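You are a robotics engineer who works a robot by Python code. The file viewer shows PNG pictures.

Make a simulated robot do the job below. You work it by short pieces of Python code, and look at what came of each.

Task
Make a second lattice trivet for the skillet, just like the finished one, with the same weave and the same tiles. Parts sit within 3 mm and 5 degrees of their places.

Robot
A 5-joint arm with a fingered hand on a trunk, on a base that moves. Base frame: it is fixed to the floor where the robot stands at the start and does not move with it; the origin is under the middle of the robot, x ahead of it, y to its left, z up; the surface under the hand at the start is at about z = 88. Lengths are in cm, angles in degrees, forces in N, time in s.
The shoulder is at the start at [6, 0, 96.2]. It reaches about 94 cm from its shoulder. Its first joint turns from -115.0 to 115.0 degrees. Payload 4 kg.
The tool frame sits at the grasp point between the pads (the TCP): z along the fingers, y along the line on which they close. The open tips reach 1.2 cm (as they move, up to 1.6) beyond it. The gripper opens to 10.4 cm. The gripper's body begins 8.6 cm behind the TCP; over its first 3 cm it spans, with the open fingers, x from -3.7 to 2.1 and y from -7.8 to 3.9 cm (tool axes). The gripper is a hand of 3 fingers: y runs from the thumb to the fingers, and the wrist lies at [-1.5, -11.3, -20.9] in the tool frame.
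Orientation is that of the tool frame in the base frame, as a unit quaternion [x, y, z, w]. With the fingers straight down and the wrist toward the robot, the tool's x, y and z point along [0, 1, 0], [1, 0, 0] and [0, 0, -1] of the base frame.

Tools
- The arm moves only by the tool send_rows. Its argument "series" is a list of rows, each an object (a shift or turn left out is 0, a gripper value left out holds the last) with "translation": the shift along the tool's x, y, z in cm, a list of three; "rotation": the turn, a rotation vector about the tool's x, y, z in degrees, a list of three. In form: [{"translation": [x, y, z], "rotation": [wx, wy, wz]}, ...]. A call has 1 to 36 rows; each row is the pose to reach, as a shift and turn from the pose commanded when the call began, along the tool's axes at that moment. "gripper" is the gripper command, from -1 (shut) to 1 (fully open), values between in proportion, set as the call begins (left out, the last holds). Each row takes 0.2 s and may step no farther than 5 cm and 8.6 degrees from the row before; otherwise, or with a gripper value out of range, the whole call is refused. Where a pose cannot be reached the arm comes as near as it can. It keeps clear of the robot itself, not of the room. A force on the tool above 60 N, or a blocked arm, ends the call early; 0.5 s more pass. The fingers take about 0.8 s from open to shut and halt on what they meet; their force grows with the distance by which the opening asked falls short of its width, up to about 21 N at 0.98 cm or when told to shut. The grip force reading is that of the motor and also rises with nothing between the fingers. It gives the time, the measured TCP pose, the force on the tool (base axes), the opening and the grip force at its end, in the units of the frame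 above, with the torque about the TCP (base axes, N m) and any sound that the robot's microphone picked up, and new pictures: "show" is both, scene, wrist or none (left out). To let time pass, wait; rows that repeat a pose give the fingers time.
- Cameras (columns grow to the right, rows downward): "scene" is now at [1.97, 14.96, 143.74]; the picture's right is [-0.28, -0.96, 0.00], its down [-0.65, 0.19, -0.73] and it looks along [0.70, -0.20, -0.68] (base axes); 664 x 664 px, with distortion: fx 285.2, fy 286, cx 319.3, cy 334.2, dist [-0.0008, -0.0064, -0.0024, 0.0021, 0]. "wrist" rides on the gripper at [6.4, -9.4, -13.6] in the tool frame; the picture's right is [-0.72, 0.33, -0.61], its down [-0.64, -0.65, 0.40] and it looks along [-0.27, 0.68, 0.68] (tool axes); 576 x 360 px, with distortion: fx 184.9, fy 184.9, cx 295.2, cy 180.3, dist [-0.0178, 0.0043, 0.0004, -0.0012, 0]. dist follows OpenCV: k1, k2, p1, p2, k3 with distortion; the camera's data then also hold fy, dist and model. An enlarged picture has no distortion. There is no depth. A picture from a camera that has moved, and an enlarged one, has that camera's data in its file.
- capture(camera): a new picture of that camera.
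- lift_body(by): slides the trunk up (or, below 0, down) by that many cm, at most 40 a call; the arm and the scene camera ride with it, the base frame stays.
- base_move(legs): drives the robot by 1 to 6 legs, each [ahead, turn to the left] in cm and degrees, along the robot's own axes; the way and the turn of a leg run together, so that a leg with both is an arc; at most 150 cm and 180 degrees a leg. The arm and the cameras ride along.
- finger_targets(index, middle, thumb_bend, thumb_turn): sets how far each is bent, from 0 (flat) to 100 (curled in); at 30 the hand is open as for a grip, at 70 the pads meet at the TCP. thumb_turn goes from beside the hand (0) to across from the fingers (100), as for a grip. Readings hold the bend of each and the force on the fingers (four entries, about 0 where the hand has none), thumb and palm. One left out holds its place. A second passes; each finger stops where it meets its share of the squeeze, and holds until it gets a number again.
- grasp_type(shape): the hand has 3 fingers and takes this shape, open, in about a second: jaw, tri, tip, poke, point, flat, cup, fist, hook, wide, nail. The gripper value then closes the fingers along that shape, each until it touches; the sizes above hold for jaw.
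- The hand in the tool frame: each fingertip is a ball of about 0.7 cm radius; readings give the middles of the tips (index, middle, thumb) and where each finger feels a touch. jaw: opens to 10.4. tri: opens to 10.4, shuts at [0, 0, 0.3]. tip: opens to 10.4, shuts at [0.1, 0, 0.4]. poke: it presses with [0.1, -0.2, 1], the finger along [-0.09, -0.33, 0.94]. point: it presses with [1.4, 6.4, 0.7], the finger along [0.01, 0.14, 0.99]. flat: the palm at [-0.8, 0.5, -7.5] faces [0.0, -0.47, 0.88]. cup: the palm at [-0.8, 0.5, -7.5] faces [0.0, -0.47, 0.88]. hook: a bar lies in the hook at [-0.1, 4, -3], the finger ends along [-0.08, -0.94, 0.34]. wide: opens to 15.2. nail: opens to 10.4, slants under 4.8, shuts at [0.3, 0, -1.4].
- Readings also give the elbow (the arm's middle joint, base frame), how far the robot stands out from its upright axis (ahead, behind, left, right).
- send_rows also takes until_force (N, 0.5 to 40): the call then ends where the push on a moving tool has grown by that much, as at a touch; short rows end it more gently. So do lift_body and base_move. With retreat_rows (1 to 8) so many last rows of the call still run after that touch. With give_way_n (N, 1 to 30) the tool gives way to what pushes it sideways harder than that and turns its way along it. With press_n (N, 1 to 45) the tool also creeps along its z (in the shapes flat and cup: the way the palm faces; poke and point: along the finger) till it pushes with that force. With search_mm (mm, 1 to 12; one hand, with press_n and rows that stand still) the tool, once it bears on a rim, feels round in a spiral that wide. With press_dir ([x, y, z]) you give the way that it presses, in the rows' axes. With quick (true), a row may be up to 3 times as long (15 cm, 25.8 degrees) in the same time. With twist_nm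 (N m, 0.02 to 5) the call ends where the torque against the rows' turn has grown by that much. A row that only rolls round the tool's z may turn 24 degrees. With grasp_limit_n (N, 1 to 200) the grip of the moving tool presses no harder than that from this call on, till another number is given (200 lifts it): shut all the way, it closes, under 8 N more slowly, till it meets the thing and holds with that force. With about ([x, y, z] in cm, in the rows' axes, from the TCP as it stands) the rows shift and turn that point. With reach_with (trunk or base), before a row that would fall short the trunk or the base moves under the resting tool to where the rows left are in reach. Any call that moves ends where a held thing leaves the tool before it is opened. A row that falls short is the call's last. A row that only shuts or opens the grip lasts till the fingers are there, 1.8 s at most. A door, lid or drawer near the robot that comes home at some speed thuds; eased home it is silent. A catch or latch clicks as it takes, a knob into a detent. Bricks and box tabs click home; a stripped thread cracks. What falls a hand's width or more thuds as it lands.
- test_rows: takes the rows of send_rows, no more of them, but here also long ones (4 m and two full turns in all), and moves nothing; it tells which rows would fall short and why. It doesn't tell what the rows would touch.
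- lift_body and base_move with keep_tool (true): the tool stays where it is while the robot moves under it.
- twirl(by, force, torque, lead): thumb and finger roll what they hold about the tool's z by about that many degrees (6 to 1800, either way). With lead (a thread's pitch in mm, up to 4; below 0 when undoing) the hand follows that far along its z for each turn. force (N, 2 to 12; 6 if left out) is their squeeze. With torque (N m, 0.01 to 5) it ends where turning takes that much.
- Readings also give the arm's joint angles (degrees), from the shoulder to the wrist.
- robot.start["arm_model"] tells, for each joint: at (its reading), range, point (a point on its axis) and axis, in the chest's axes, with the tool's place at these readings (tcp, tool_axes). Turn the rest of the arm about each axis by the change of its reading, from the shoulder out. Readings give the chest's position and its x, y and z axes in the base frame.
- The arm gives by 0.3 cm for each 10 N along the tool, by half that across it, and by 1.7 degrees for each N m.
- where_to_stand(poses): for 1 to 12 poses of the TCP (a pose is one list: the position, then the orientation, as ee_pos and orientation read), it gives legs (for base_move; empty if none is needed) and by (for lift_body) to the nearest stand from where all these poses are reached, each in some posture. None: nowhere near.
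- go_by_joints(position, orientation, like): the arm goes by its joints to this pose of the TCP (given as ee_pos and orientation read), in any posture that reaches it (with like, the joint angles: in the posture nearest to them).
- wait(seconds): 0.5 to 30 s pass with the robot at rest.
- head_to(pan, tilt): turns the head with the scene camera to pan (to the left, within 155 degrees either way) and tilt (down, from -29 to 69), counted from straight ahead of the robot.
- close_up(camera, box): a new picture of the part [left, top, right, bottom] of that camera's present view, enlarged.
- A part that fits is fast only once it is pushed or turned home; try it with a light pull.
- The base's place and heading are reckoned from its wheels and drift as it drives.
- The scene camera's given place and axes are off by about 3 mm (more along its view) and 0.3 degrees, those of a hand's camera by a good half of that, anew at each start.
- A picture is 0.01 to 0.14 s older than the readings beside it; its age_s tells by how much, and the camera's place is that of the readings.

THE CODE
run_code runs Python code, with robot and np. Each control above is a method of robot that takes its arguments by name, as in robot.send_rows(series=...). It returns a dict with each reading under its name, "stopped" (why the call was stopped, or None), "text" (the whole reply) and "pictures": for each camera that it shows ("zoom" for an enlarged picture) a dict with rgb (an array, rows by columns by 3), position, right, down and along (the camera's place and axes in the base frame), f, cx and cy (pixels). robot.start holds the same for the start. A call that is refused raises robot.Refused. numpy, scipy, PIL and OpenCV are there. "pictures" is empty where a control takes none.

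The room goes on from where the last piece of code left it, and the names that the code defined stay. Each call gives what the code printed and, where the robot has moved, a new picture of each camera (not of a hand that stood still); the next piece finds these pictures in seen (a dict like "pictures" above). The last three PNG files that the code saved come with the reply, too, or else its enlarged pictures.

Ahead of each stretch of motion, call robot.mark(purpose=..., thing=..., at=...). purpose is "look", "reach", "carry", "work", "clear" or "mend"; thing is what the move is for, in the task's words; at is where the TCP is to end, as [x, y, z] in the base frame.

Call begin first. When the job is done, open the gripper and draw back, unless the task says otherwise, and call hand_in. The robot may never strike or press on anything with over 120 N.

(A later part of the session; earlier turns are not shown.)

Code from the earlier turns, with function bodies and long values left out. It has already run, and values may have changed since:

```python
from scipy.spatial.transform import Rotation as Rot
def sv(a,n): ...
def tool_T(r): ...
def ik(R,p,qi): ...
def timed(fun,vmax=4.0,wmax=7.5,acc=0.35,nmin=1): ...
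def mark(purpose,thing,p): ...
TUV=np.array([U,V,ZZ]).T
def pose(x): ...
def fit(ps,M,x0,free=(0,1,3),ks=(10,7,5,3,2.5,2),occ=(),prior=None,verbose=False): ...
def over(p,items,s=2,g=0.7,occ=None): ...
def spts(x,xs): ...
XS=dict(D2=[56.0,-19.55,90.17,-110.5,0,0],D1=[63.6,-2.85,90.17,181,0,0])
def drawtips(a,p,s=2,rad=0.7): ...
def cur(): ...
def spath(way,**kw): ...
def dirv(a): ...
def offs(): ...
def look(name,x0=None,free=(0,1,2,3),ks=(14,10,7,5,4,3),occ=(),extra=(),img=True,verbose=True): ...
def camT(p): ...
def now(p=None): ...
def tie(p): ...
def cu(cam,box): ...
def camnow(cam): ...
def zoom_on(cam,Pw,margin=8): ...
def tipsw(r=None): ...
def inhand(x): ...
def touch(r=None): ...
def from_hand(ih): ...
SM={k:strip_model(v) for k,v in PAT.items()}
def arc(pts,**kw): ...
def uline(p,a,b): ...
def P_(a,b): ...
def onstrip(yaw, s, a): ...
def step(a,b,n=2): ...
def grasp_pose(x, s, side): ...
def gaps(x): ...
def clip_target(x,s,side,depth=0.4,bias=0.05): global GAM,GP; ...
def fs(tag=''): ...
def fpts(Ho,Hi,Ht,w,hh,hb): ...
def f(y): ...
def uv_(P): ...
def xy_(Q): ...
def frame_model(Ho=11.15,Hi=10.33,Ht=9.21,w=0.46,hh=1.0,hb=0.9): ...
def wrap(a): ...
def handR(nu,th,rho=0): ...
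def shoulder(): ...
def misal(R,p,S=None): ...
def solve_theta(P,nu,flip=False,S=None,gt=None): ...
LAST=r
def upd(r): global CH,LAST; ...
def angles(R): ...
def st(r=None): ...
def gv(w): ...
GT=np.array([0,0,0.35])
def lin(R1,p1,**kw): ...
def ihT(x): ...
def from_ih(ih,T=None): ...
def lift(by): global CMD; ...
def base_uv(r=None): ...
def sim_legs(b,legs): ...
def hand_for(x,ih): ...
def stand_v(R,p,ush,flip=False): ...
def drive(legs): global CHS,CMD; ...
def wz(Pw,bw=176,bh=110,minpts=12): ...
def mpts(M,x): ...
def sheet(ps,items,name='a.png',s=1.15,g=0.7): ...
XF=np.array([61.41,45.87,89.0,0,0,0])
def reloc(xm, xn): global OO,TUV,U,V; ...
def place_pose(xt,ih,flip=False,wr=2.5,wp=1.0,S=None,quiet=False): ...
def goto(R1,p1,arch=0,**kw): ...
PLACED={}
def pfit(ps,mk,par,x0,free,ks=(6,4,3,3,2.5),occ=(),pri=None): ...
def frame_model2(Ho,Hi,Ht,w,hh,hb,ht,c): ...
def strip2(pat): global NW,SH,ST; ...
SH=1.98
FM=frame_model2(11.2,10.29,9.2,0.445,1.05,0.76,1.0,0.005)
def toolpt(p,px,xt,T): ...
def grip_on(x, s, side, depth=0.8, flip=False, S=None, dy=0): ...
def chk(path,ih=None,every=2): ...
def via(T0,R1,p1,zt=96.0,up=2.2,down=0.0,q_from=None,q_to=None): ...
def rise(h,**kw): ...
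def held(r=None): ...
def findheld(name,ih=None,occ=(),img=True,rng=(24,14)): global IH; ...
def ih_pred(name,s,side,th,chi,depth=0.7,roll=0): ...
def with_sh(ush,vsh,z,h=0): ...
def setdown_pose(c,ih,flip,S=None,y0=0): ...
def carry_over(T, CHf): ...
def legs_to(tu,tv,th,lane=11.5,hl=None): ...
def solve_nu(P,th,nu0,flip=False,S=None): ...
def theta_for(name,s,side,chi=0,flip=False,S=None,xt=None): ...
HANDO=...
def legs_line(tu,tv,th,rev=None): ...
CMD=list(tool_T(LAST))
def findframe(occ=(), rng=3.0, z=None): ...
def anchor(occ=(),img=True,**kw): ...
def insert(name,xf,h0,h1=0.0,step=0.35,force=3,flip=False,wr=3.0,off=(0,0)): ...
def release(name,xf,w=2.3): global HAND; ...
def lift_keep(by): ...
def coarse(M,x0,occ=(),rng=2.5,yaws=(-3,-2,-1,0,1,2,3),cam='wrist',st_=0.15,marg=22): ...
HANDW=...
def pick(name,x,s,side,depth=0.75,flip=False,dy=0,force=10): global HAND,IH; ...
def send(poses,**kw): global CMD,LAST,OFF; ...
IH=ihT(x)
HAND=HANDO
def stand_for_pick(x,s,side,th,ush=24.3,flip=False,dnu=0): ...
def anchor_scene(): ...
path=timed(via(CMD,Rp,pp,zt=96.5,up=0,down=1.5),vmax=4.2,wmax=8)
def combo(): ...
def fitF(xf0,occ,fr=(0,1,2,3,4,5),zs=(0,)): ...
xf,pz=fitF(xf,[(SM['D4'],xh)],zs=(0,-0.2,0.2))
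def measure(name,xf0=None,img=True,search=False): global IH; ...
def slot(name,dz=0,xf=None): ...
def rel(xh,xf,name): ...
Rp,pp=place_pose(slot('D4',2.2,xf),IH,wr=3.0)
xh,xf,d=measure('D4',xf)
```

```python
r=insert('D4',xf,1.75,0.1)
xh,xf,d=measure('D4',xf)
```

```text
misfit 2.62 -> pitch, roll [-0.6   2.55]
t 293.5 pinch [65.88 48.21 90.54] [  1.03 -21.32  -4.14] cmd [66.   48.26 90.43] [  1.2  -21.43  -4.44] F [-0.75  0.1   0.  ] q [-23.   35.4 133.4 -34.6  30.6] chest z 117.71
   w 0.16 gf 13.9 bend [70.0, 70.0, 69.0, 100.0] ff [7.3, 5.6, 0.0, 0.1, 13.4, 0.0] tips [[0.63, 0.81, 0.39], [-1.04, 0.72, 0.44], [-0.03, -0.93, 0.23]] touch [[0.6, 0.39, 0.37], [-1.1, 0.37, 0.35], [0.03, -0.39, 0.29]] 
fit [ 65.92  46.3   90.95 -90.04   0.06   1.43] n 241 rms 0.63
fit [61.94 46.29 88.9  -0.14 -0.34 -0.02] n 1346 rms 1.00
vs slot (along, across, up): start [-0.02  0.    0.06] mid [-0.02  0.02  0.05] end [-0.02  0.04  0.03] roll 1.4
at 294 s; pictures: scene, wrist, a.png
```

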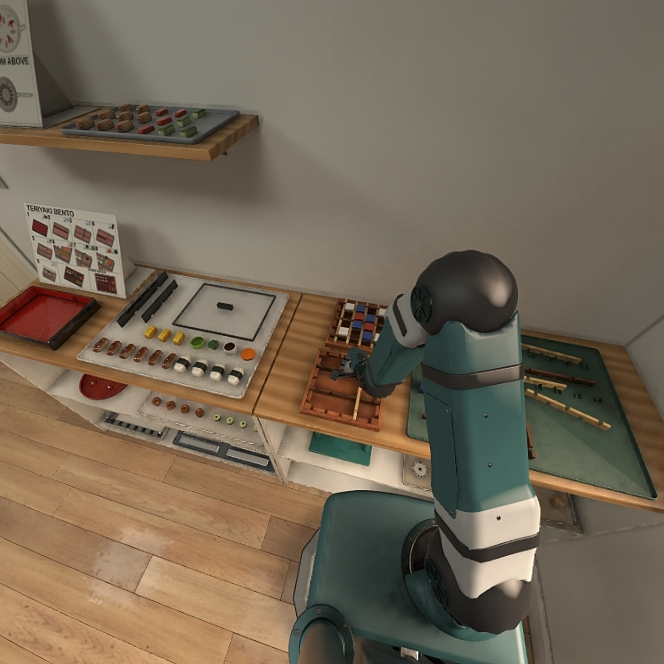

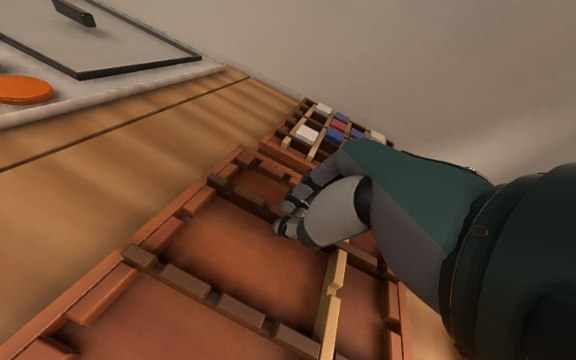

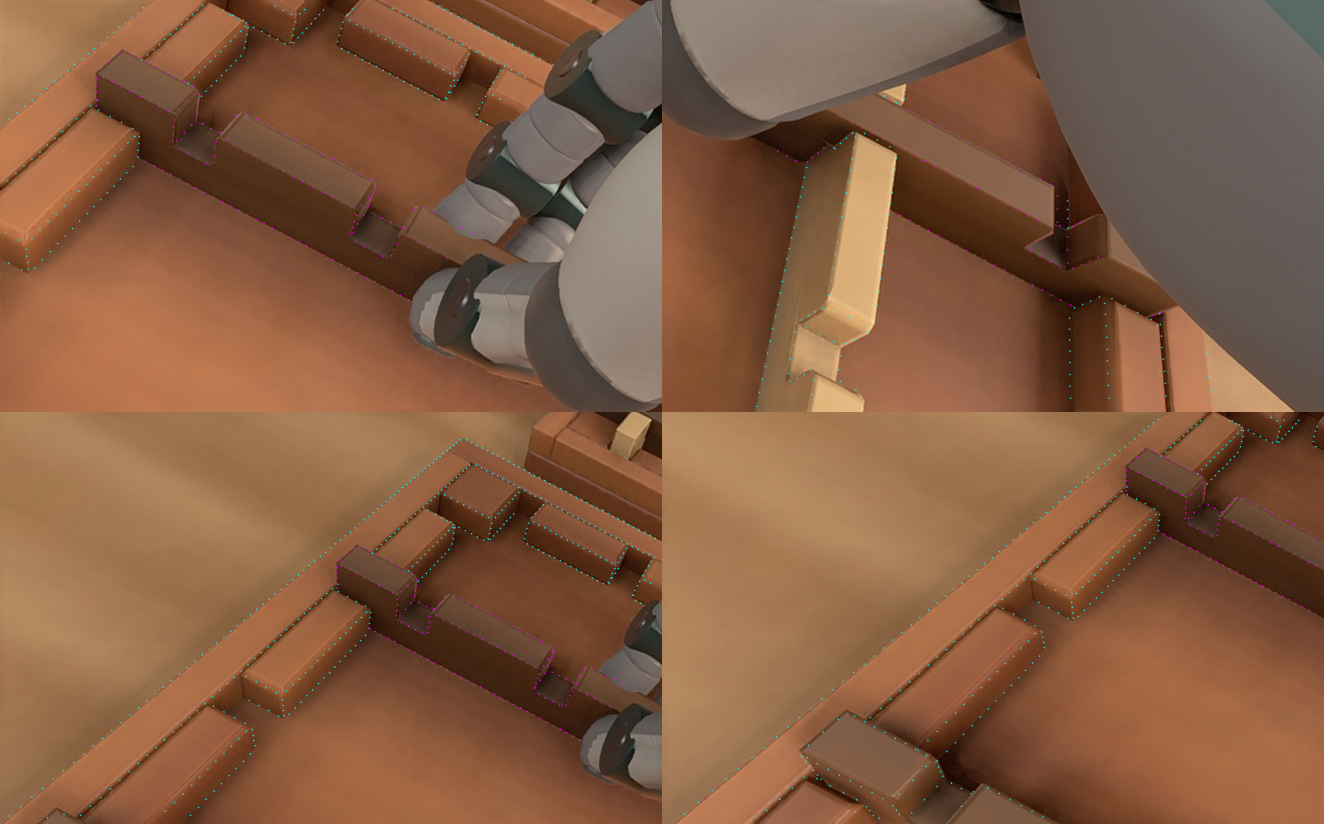

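```python
def release(name,xf,w=2.3):
    global HAND
    mark('clear',('dark' if name[0]=='D' else 'light')+' strip',CMD[1]+[0,0,6])
    r=send([CMD,CMD],gripper=gv(w)); st(); HAND=HANDO
    M=combo()
    xd,pa,pb=look(name,slot(name,0,xf),free=(0,1,2,3,4,5),img=False,occ=[(M,xf)])
    xf,pz=fitF(xf,[(SM[name],xd)]); d=rel(xd,xf,name)
    PLACED[name]=1; sheet([pa,pb],[(combo(),xf)]); reloc(xf,XF); XF[2]=xf[2]
    return np.abs(d).max()<0.25
ok=release('D4',xf); print(ok)
if ok:
    r=rise(7); print([l for l in r['text'].split('\n') if 'stands' in l],base_uv())
    mark('reach','light strip',xy_([68.3,-16.7,89.7]))
    r=robot.grasp_type(shape='tip'); upd(r)
    xL=XS['L1'].copy(); xL[3]-=180
    print([(u_,stand_for_pick(xL,2,+1,27,u_)) for u_ in(18,20,22,24)])
```

```text
t 294.7 pinch [65.87 48.18 90.54] [  1.04 -21.39  -4.05] cmd [66.   48.26 90.43] [  1.2  -21.43  -4.44] F [-0.16  0.15  0.25] q [-23.   35.4 133.4 -34.6  30.5] chest z 117.71
   w 2.44 gf 0.1 bend [61.0, 61.0, 60.0, 100.0] ff [0.0, 0.0, 0.0, 0.0, 0.0, 0.0] tips [[0.59, 1.82, 0.42], [-1.15, 1.87, 0.34], [0.01, -2.0, 0.28]] touch None 
fit [ 65.93  46.31  90.96 -90.     0.21   0.27] n 210 rms 0.57
fit [61.95 46.32 88.89 -0.14 -0.39 -0.  ] n 1305 rms 0.97
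vs slot (along, across, up): start [-0.01 -0.03  0.09] mid [-0.01 -0.01  0.05] end [-0.01  0.02  0.02] roll 0.3
True
['stands out: [55.0, 28.6, 32.6, 32.6]'] [16.78 23.91  2.24]
[(18, (np.float64(46.1), np.float64(66.4))), (20, (np.float64(43.7), np.float64(63.3))), (22, (np.float64(41.2), np.float64(60.2))), (24, (np.float64(38.8), np.float64(57.0)))]
at 297 s; pictures: scene, wrist, a.png
```

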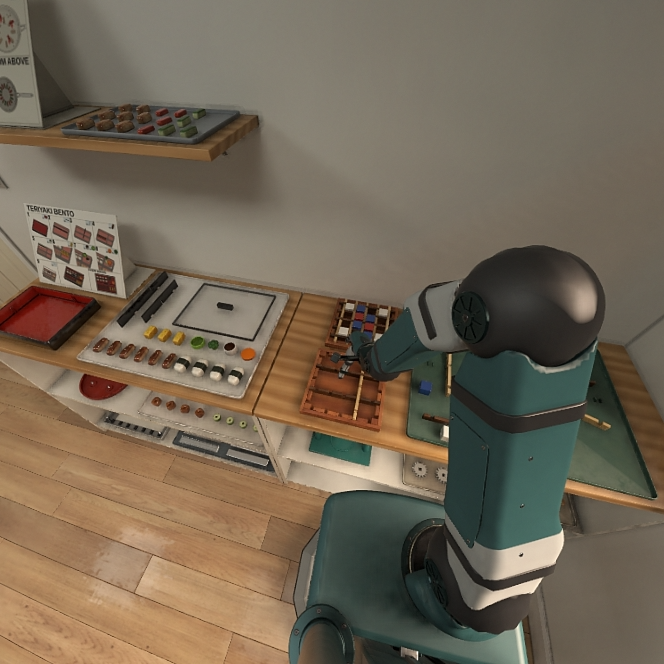

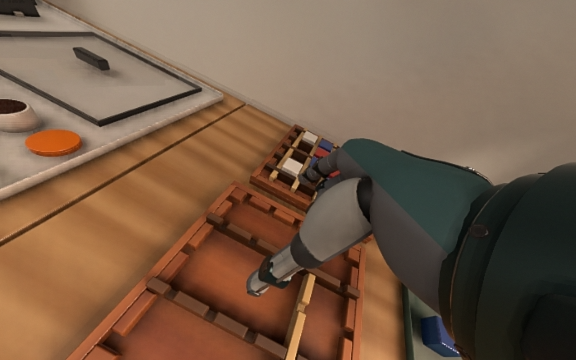

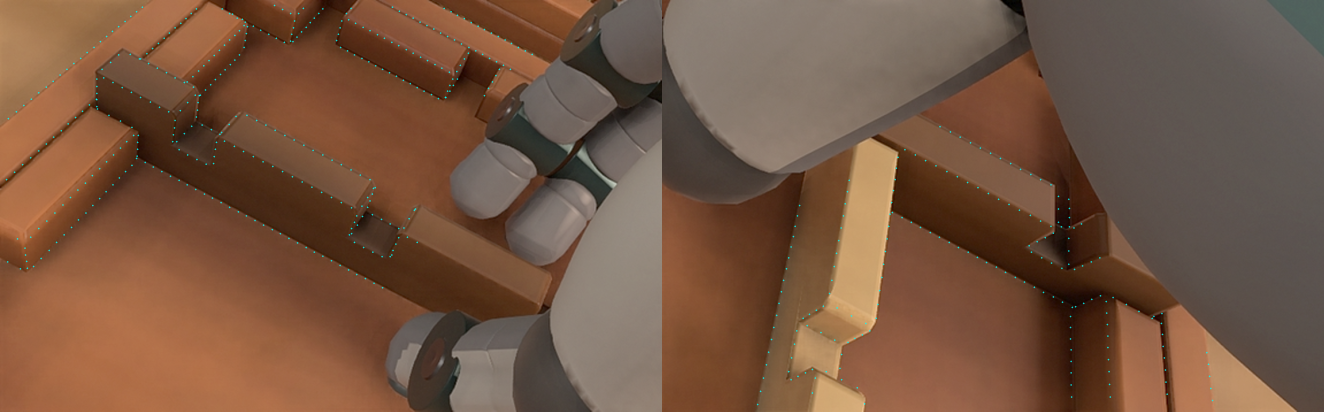

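```python
legs=legs_to(17.0,40.0,0,lane=12,hl=-90); print(legs)
r=drive(legs); st(); HAND=HANDW
r=robot.capture(camera='scene'); ps=r['pictures']['scene']; sv(over(ps,[(FM,XF),(SM['L1'],xL),(SM['D1'],XS['D1'])]),'c.png')
x,p=coarse(SM['L1'],xL+[0,0,0.27,0,0,0],cam='scene',marg=10); sv(over(p,[(SM['L1'],x)]),'a.png')
```

```text
[[-7.41, -92.24], [-16.49, 0.0], [7.85, 90.0]]
drive None 308.3 [28.38, 33.88, -18.3] [16.99 39.62 -2.59] 
t 308.3 pinch [67.5  59.34 97.61] [ -3.59 -21.46  -4.08] cmd [67.5  59.35 97.25] [ -3.49 -21.43  -4.44] F [0.22 0.69 0.2 ] q [-23.1  22.6 135.2 -23.6  30.6] chest z 117.53
   w 9.42 gf 0.1 bend [31.0, 93.0, 33.0, 98.0] ff [0.1, 0.1, 0.0, 0.0, 0.1, 0.0] tips [[0.0, 5.85, 0.18], [-0.87, -0.5, -4.76], [0.06, -6.04, 0.11]] touch None 
coarse 0.0285 -0.7 -1.3 0
fit [  68.1   -15.89   90.61 -109.77    0.      0.  ] n 405 rms 0.60
at 310 s; pictures: scene, wrist, c.png, a.png
```

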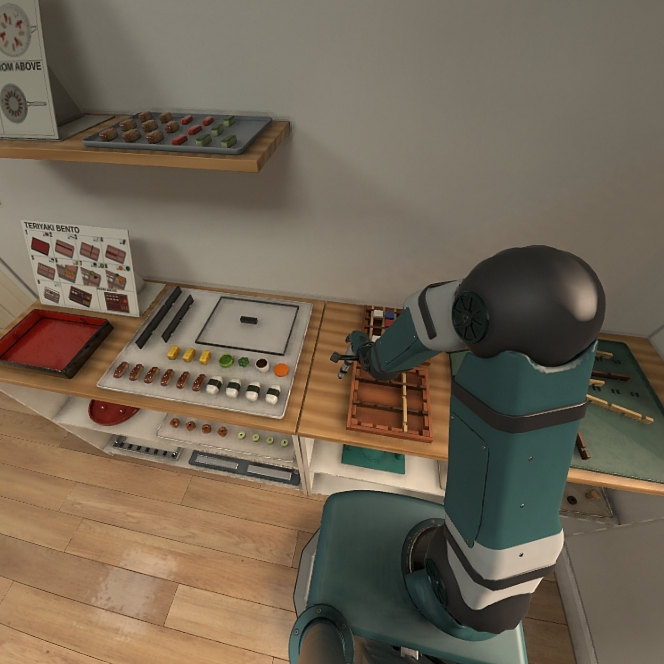

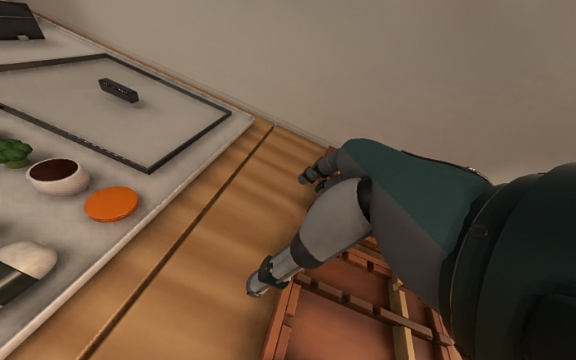

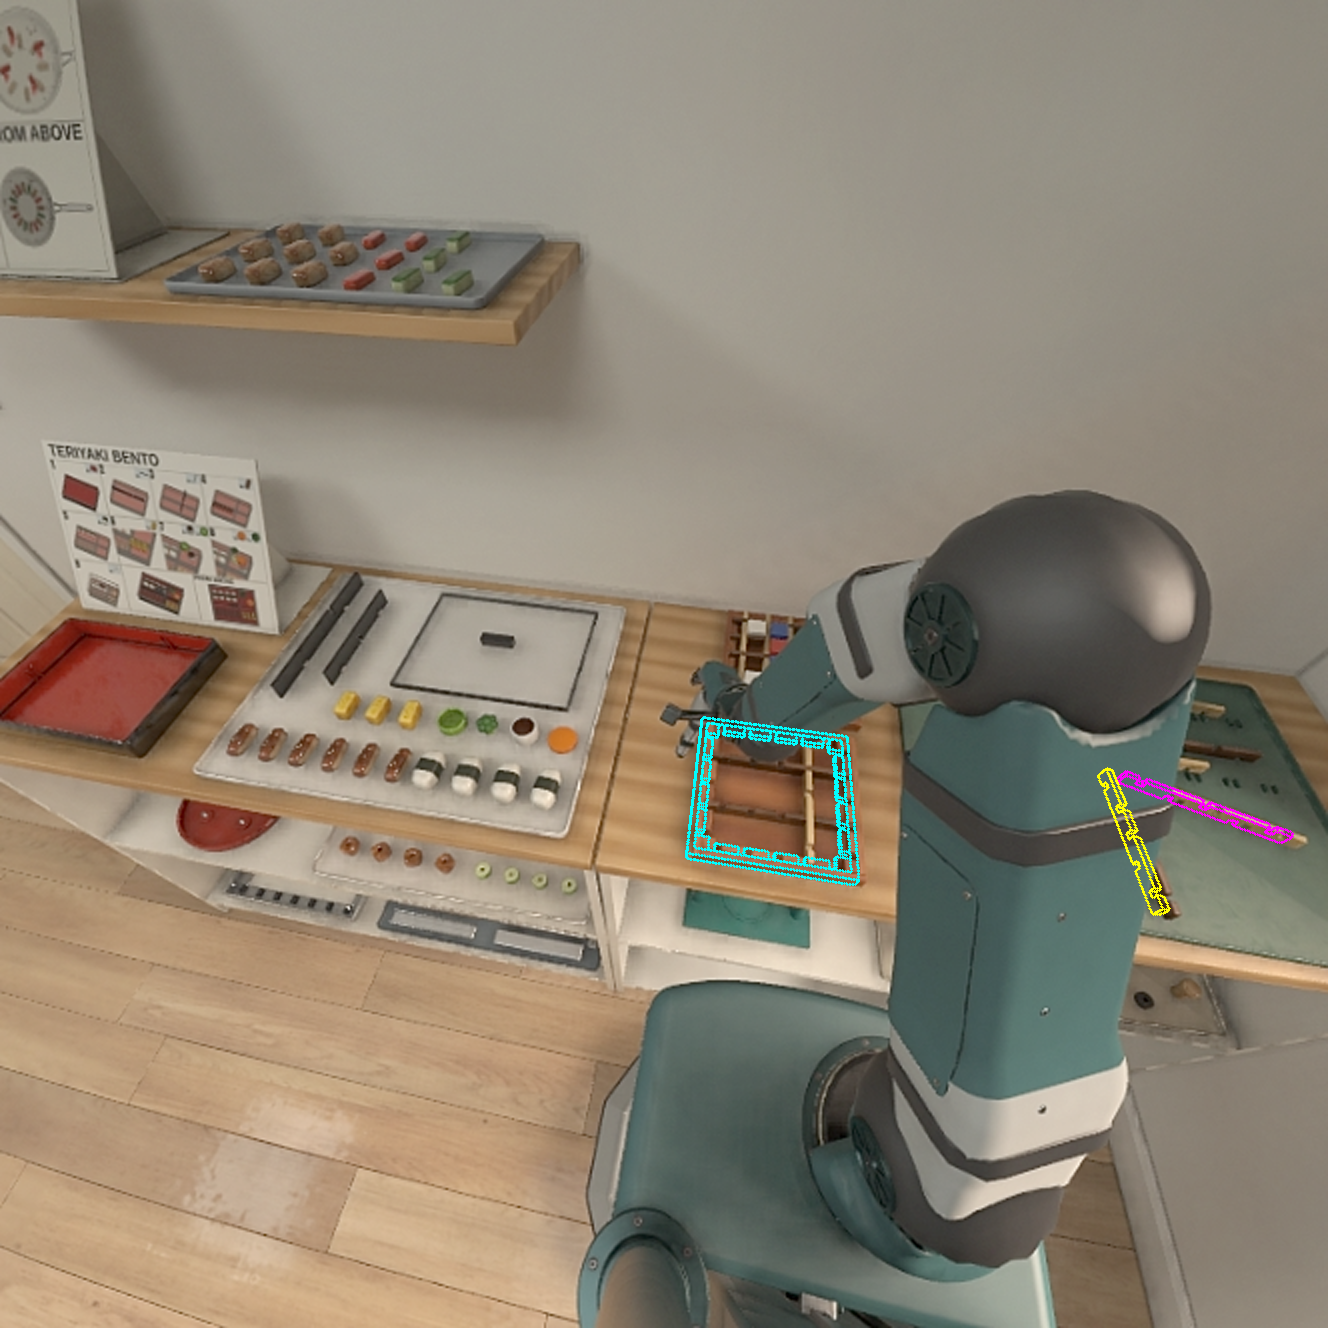

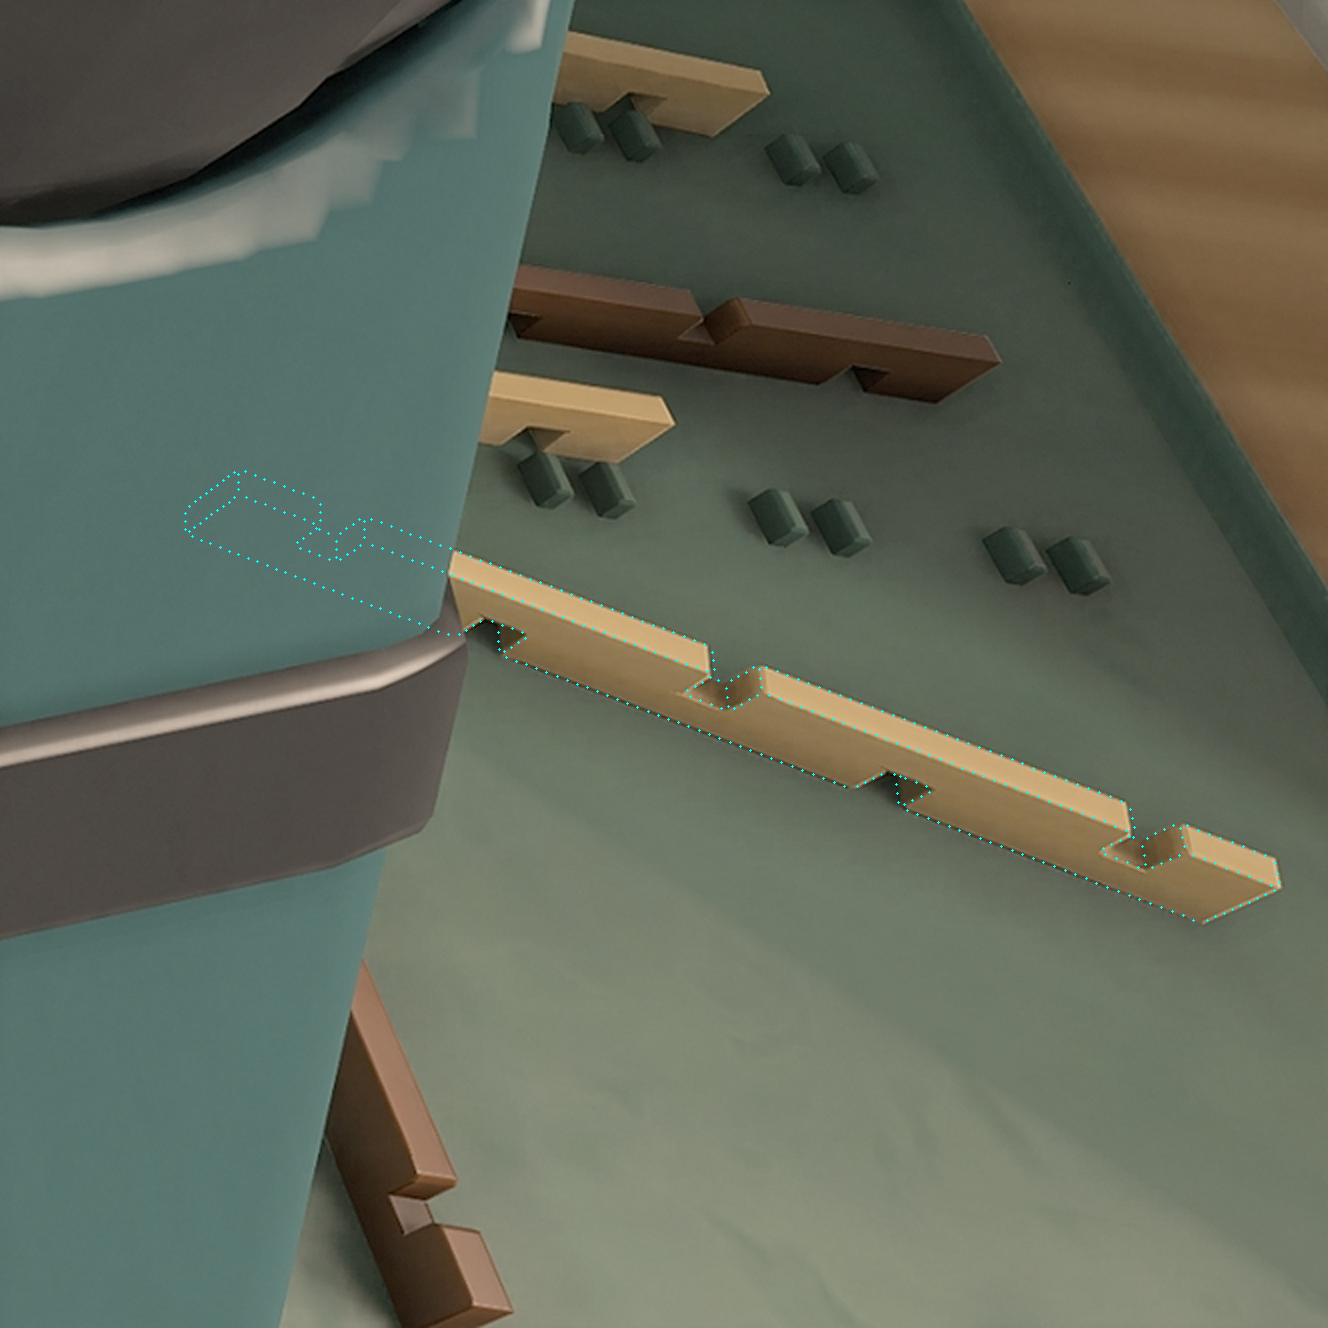

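```python
reloc(x+[0.25,-0.3,0,0,0,0],xL); print(base_uv())
xL[2]=89.9
th,Rg,pg=grip_on(xL,2,+1,0.8); print(th,ik(Rg,pg,[50,70,0,70,0,0,-40]))
path=timed(via(CMD,Rg,pg+[0,0,2.9],zt=97.5,up=0,down=1.5,q_to=[50,70,0,70,0,0,-40]),vmax=4.5,wmax=8); chk(path,every=4)
r=send(path,gripper=gv(2.5)); st(); HAND=HANDO
x,p=coarse(SM['L1'],xL,rng=1.2,yaws=(-2,-1,0,1,2))
x,pa,pb=look('L1',x,free=(0,1,2,3))
```

```text
[17.17 40.57 -2.12]
27.283014626123258 (array([ 48.5 ,  59.75,   0.  ,  75.83,   0.  ,  -0.35, -40.6 ]), np.float64(0.0005117091654688157))
0 [68.  60.1 97.5] [ -3. -21.  -5.] low 96.3(1) [-22.  24. 135. -24.  30.] e0.00 
4 [76.9 48.5 97.5] [ -7. -11.  -8.] low 96.1(1) [ -8.  29. 123. -18.  16.] e0.00 
8 [82.5 32.1 97.5] [-10.  -0.  -8.] low 96.1(1) [  7.  34. 111. -11.   0.] e0.00 
12 [82.6 14.7 97.5] [-13.  10.  -7.] low 96.2(1) [ 22.  40.  99.  -4. -14.] e0.00 
16 [77.6 -2.  97.5] [-16.  19.  -4.] low 96.3(1) [ 35.  46.  88.   1. -28.] e0.00 
20 [ 68.9 -15.9  95. ] [-19.  27.  -0.] low 93.9(0) [ 48.  53.  78.   4. -40.] e0.00 
22 [ 68.4 -16.6  92.3] [-19.  27.  -0.] low 91.2(0) [ 48.  56.  77.   2. -41.] e0.00 
rows 23 worst ik 0.00
t 317.4 pinch [ 68.05 -16.71  92.32] [-19.24  27.22   0.5 ] cmd [ 68.32 -16.71  92.  ] [-19.31  27.29  -0.  ] F [0.05 0.54 0.3 ] q [ 48.6  56.   77.    2.8 -40.9] chest z 117.53
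   w 2.28 gf 0.1 bend [60.0, 93.0, 61.0, 100.0] ff [0.2, 0.0, 0.0, 0.0, 0.0, 0.0] tips [[-0.02, 1.95, 0.46], [-0.87, -0.5, -4.76], [-0.04, -2.05, 0.33]] touch None 
coarse 0.0362 0.3 0.45 0
fit [  69.2   -14.33   89.94 -109.55    0.      0.  ] n 267 rms 0.62
fit [  69.14  -14.31   90.01 -109.64    0.      0.  ] n 287 rms 0.94
at 317 s; pictures: scene, wrist, a.png, b.png
```

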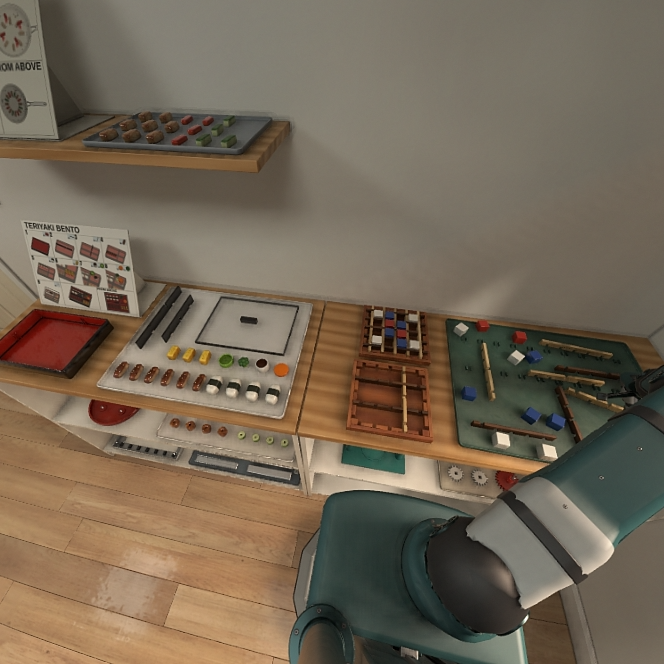

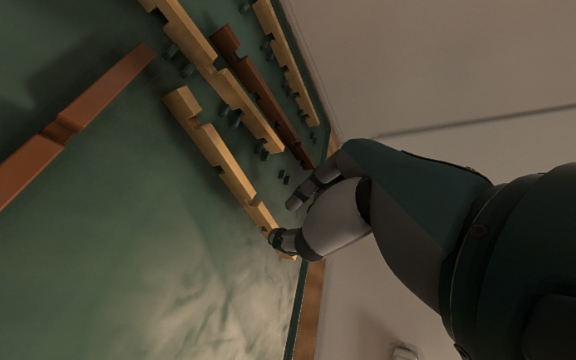

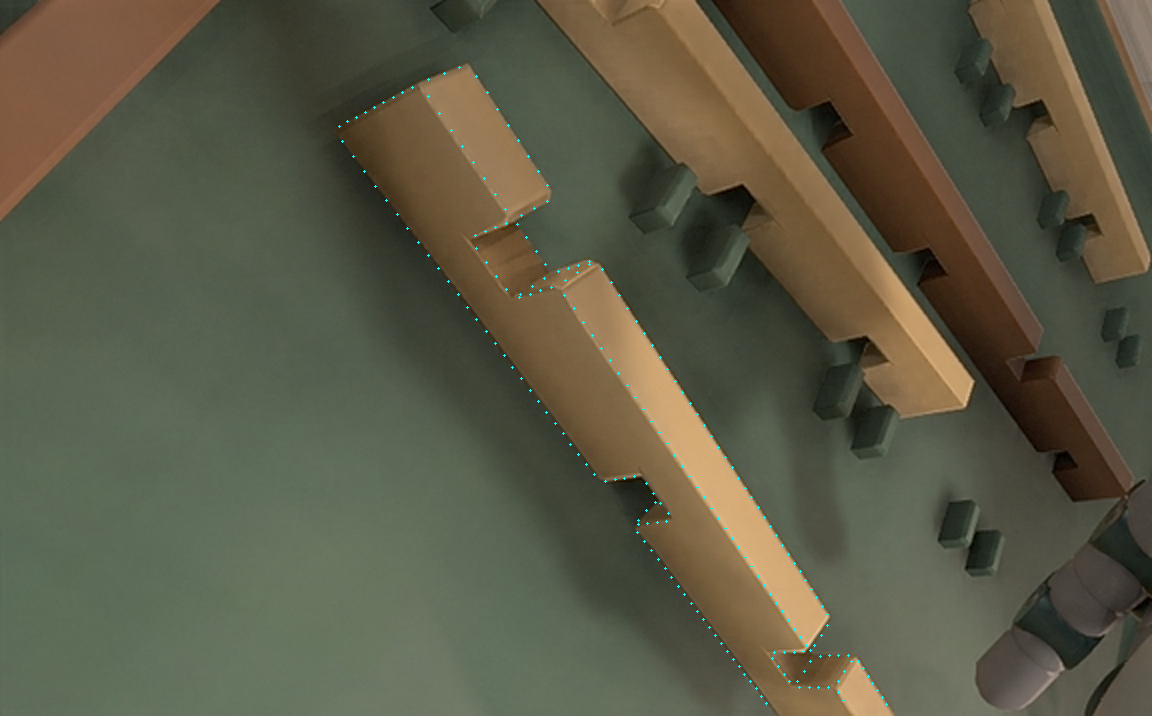

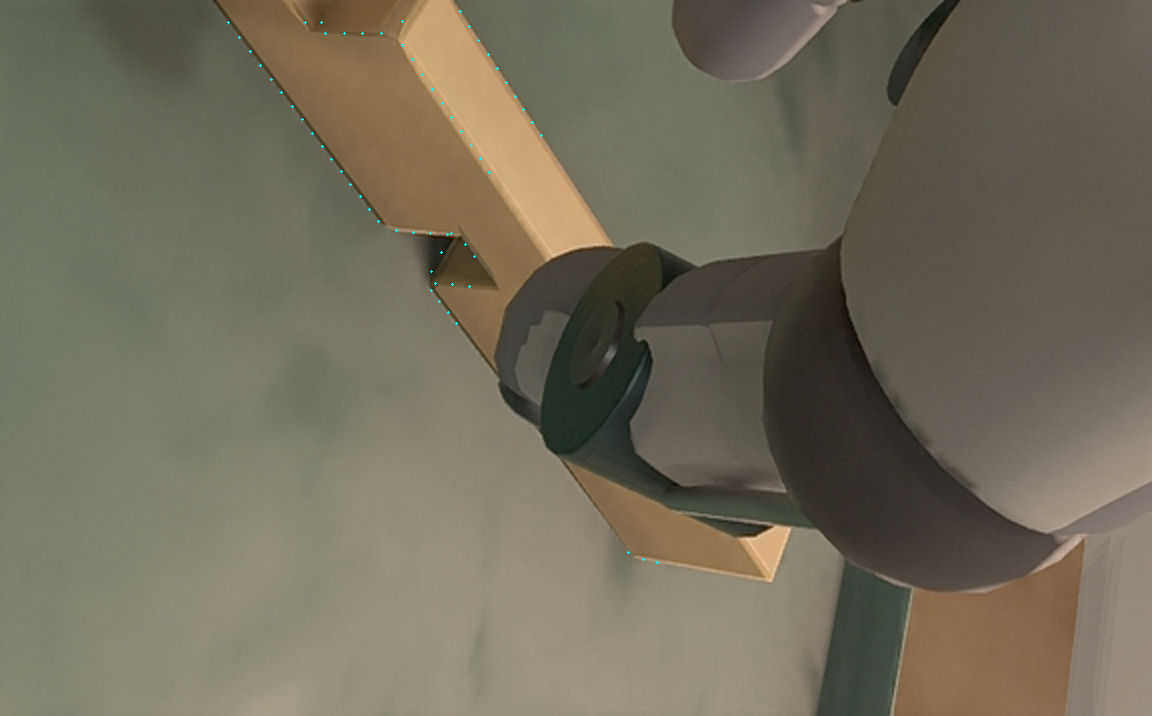

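```python
ok=pick('L1',x,1.9,+1,0.72); print(ok)
if ok:
    mark('carry','light strip',xy_([63.3,53.9,90.5]))
    r=rise(7); st(); xh=findheld('L1')
    Rp,pp=hand_for(slot('L1'),IH); print(angles(Rp),[(u_,round(stand_v(Rp,pp,u_),1)) for u_ in(20,22,24)])
```

```text
theta 26.5
t 320.6 pinch [ 68.27 -15.98  89.63] [-19.32  26.73   0.37] cmd [ 68.5  -16.1   89.29] [-19.64  26.48  -0.  ] F [0.05 0.17 0.43] q [ 48.2  58.5  77.1   0.2 -40.2] chest z 117.53
   w 0.22 gf 10.6 bend [69.0, 96.0, 67.0, 100.0] ff [9.2, 0.1, 0.0, 0.0, 9.1, 0.1] tips [[0.29, 0.61, 0.4], [-0.87, -0.51, -5.23], [0.0, -1.06, 0.29]] touch [[0.16, 0.22, 0.44], None, [-0.02, -0.57, 0.35]] 
True
t 322.2 pinch [ 68.31 -15.99  96.67] [-19.45  26.54   0.49] cmd [ 68.5  -16.1   96.29] [-19.64  26.48  -0.  ] F [1.01 0.82 0.6 ] q [ 48.2  50.8  78.6   6.6 -39.9] chest z 117.53
   w 0.15 gf 9.9 bend [68.0, 100.0, 67.0, 100.0] ff [9.6, 0.0, 0.0, 0.0, 9.5, 0.0] tips [[0.22, 0.6, 0.49], [-0.92, -0.26, -5.89], [0.0, -1.06, 0.29]] touch [[0.3, 0.28, 0.36], None, [0.07, -0.65, 0.23]] 
search 0.0242 3.0 -2.0 0
fit [  68.87  -14.19   96.97 -107.15   -0.53   -4.35] n 313 rms 0.76
[87.5  25.75 -4.33] [(20, np.float64(-17.7)), (22, np.float64(-14.3)), (24, np.float64(-10.9))]
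at 322 s; pictures: scene, wrist, a.png, b.png
```

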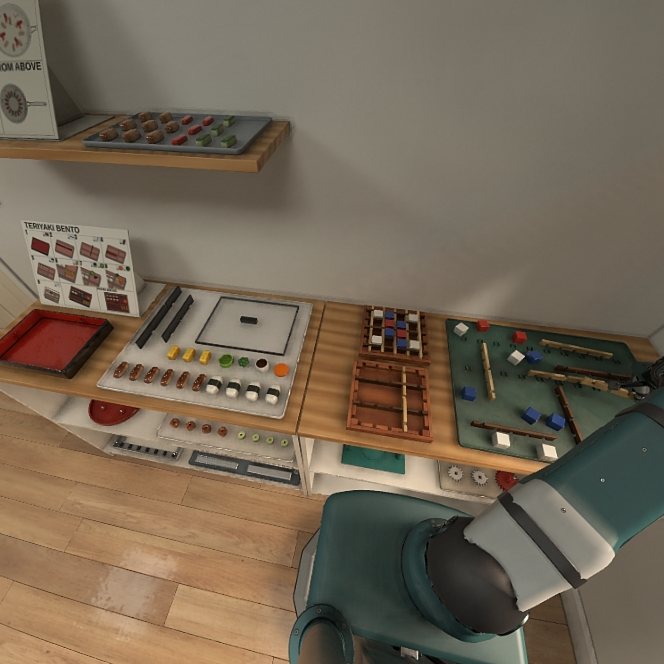

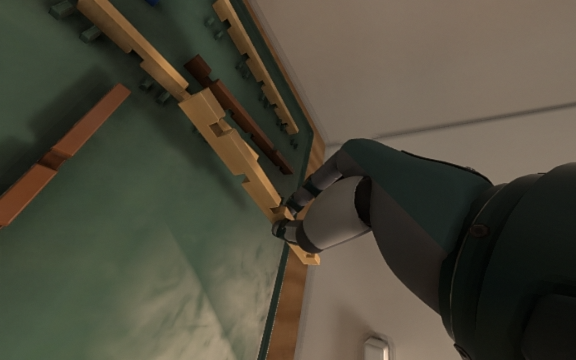

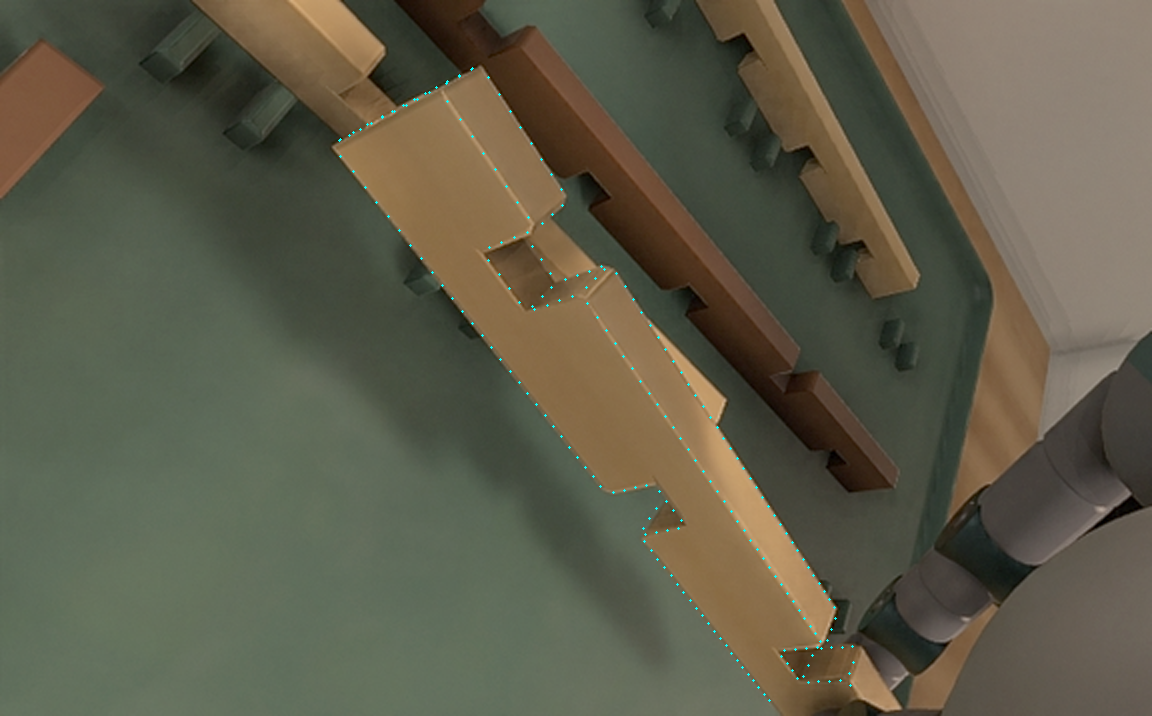

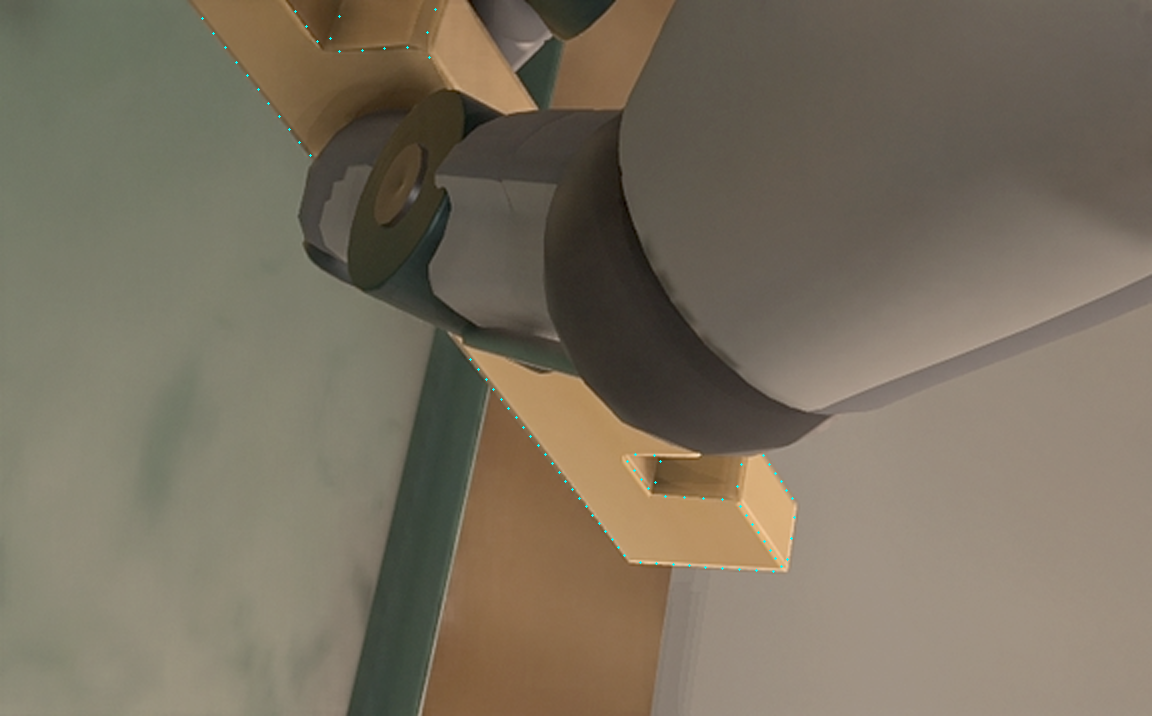

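```python
def tuck(azrel,dist,z,th=None,flip=False):
    S=uv_(shoulder()); a=np.radians(base_uv()[2]+azrel); P=xy_([S[0]+dist*np.cos(a),S[1]+dist*np.sin(a),z]); th=angles(CMD[0])[1] if th is None else th
    psi=np.degrees(np.arctan(0.799*np.sin(np.radians(th))/0.602))
    nu,R,p=solve_nu(P,th,np.degrees(a)+psi+180*flip,flip); return R,p
R1,p1=tuck(68,43,97.0)
path=timed(via(CMD,R1,p1,zt=97,up=0),vmax=4.6,wmax=8.3); chk(path,IH,every=5)
legs=legs_to(17.8,-11.0,0,hl=-90); print(legs)
r=send(path); r=drive(legs); st()
r=robot.head_to(pan=40,tilt=45); upd(r)
p=anchor_scene(); xh=findheld('L1',img=False)
Rp,pp=place_pose(slot('L1',2.8),IH); print(angles(Rp),ik(Rp,pp,LAST['joint angles']))
```

```text
0 [ 69.1 -15.4  96.7] [-19.  26.  -0.] low 95.6(0) [ 48.  51.  79.   6. -40.] e0.00 ends [[72.1, -3.8, 95.0], [66.3, -23.4, 95.2]]
5 [80.1  1.3 97. ] [-3. 26. -0.] low 95.9(0) [ 31.  46.  88.   2. -40.] e0.00 ends [[79.9, 13.3, 95.3], [79.7, -7.1, 95.4]]
10 [85.8 23.3 97. ] [16. 26. -0.] low 95.9(0) [ 12.  41.  98.  -3. -40.] e0.00 ends [[81.6, 34.5, 95.3], [88.2, 15.2, 95.5]]
15 [82.9 45.9 97. ] [37. 26. -0.] low 95.9(0) [ -8.  35. 110.  -9. -40.] e0.00 ends [[75.0, 54.9, 95.3], [88.0, 39.1, 95.5]]
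20 [71.2 65.3 97. ] [59. 26. -0.] low 95.9(0) [-31.  29. 122. -15. -40.] e0.00 ends [[60.5, 70.7, 95.3], [78.4, 61.0, 95.5]]
25 [52.1 77.5 97. ] [84. 26. -0.] low 95.9(0) [-56.  22. 135. -22. -40.] e0.00 ends [[40.1, 77.9, 95.3], [60.5, 76.6, 95.5]]
29 [40.6 79.5 97.3] [98. 26. -0.] low 96.2(0) [-70.  17. 143. -25. -40.] e0.00 ends [[28.9, 77.0, 95.6], [49.0, 80.7, 95.8]]
rows 30 worst ik 0.00
[[-9.04, -87.88], [51.14, 0.0], [9.9, 90.0]]
drive stopped in leg 3: the robot was blocked (the scanner: something stands in the base's way); the commanded pose is now the measured one 342.9 [11.88, -15.2, -30.1] [ 15.27 -11.13 -14.01] 
t 342.9 pinch [46.3  22.29 97.44] [86.33 26.42  0.06] cmd [46.37 22.19 97.  ] [86.24 26.48 -0.  ] F [ 0.04 -0.51 -0.2 ] q [-69.7  16.4 142.8 -23.4 -39.5] chest z 117.53
   w 0.1 gf 10.2 bend [69.0, 100.0, 68.0, 100.0] ff [9.0, 0.1, 0.0, 0.1, 9.0, 0.1] tips [[0.22, 0.6, 0.49], [-0.92, -0.26, -5.89], [0.2, -1.13, 0.28]] touch [[0.23, 0.35, 0.37], None, [0.09, -0.5, 0.33]] 
coarse 0.0327 0.4 -0.4 0
fit [61.78 45.52 89.18 -0.38  0.    0.  ] n 1730 rms 0.57
base [ 15.27 -11.09 -13.64] shoulder [ 21.1  -12.5  117.54]
search 0.0306 -5.0 -0.5 8
fit [44.24 22.56 97.56 -5.98 -1.5  -5.02] n 310 rms 0.84
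misfit 8.93 -> pitch, roll [-2.32 -9.32]
[92.42 27.11  4.32] (array([-72.4 ,  68.21,   0.  ,  49.44,   0.  ,  21.32, -43.79]), np.float64(0.0004814946483223345))
at 344 s; pictures: scene, wrist, 627_zoom.png, 628_zoom.png, 629_zoom.png
```

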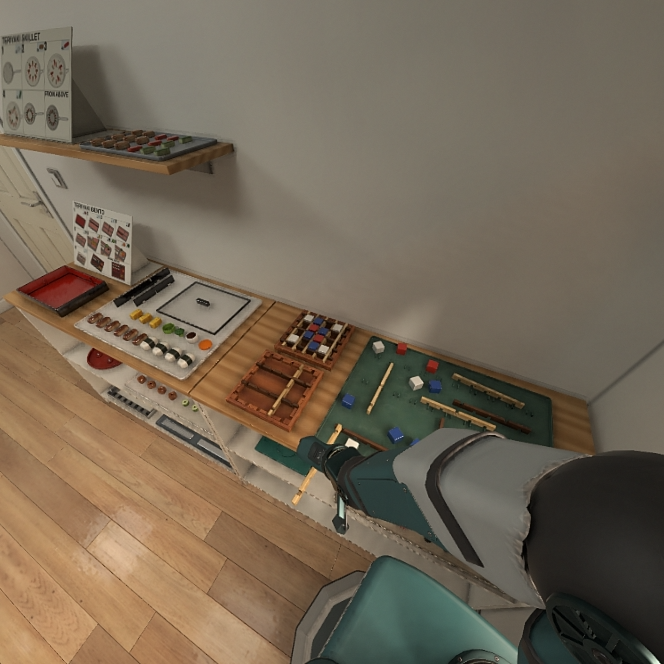

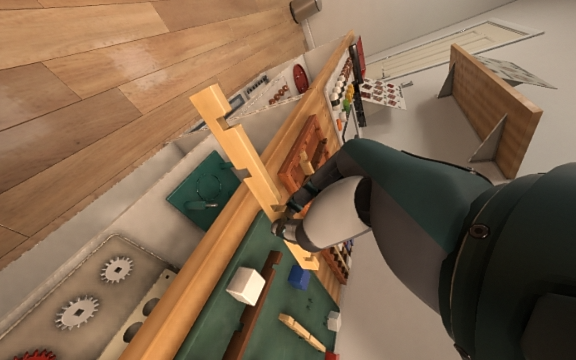

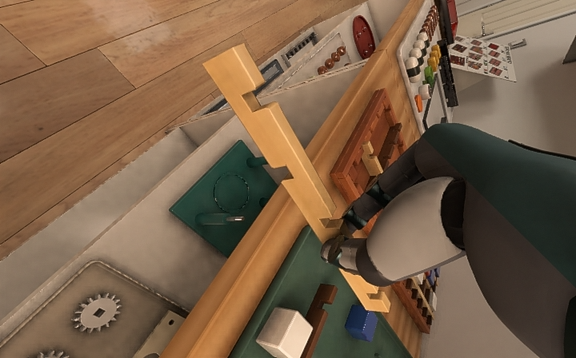

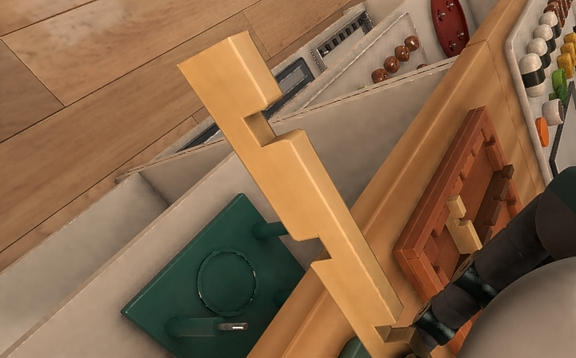

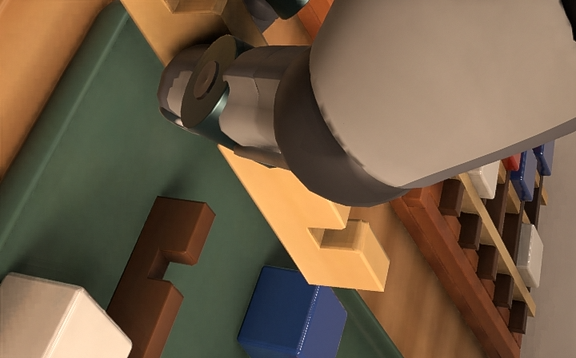

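```python
CMDm=list(tool_T(LAST)); d=CMDm[1]-CMD[1]; CMD=CMDm; OFF=np.zeros(3)
def pivoted(ih,a):
    Rv=Rot.from_euler('y',a,degrees=True).as_matrix(); return Rv@ih[0],GT+Rv@(ih[1]-GT)
for a in(-12,-10,-8,8,10,12):
    R,p=hand_for(slot('L1'),pivoted(IH,a)); print(a,angles(R),'misfit %.1f'%misal(R,p))
```

```text
-12 [92.6  13.21 -5.08] misfit 23.9
-10 [92.6  15.21 -5.08] misfit 21.2
-8 [92.6  17.21 -5.08] misfit 18.6
8 [92.6  33.21 -5.08] misfit 0.4
10 [92.6  35.21 -5.08] misfit -1.5
12 [92.6  37.21 -5.08] misfit -3.4
at 344 s; pictures: none, as the robot has not moved
```

```python
ih2=pivoted(IH,8.0)
xs,(R,p)=setdown_pose([62,31,XF[2]+0.9],ih2,False,y0=0); print(xs,angles(R),from_ih(IH,(R,p)))
mark('carry','light strip',p)
path=timed(via(CMD,R,p+[0,0,2.6],zt=97,up=0,down=2.0),vmax=4.2,wmax=8); chk(path,IH,every=3)
r=send(path); st()
xh=findheld('L1',img=False,rng=(10,6)); xf,pz=findframe([(SM['L1'],xh)],rng=1.2); sheet(pz[:2],[(FM,xf),(SM['L1'],xh)])
```

```text
[ 62.    31.    89.78 -12.32   0.     0.  ] [80.29 33.21 -5.08] [ 61.94  31.03  89.51 -13.05  -7.96   0.41]
0 [46.3 22.8 97.4] [87. 27. -0.] low 96.3(0) [-70.  18. 142. -24. -40.] e0.00 ends [[34.5, 23.8, 95.4], [54.7, 21.7, 95.9]]
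3 [54.2 27.4 97. ] [84. 30. -2.] low 95.9(1) [-65.  27. 129. -23. -41.] e0.00 ends [[42.5, 29.1, 94.4], [62.6, 25.9, 96.0]]
6 [63.6 30.7 94.7] [80. 33. -5.] low 93.4(1) [-60.  39. 113. -24. -44.] e0.00 ends [[52.3, 33.2, 91.3], [72.0, 28.7, 94.1]]
8 [63.7 30.7 92.1] [80. 33. -5.] low 90.8(1) [-60.  43. 112. -27. -44.] e0.00 ends [[52.4, 33.3, 88.7], [72.1, 28.7, 91.5]]
rows 9 worst ik 0.00
t 346.5 pinch [63.9  30.61 91.9 ] [80.26 33.29 -4.94] cmd [63.89 30.72 91.78] [80.29 33.21 -5.08] F [ 0.19 -0.99  0.9 ] q [-60.3  42.8 111.9 -26.9 -43.8] chest z 117.53
   w 0.21 gf 9.8 bend [69.0, 100.0, 68.0, 100.0] ff [9.4, 0.0, 0.0, 0.0, 9.3, 0.0] tips [[0.06, 0.62, 0.44], [-0.92, -0.26, -5.89], [0.11, -1.03, 0.25]] touch [[0.13, 0.36, 0.43], None, [0.13, -0.48, 0.26]] 
search 0.03 -2.0 0.0 8
fit [ 61.95  31.08  92.17 -15.98  -8.4    5.35] n 307 rms 0.65
frame search 0.0244 0.4 0.6 0
fit [61.88 46.23 89.07 -0.11  0.    0.  ] n 1229 rms 0.86
at 346 s; pictures: scene, wrist, a.png
```

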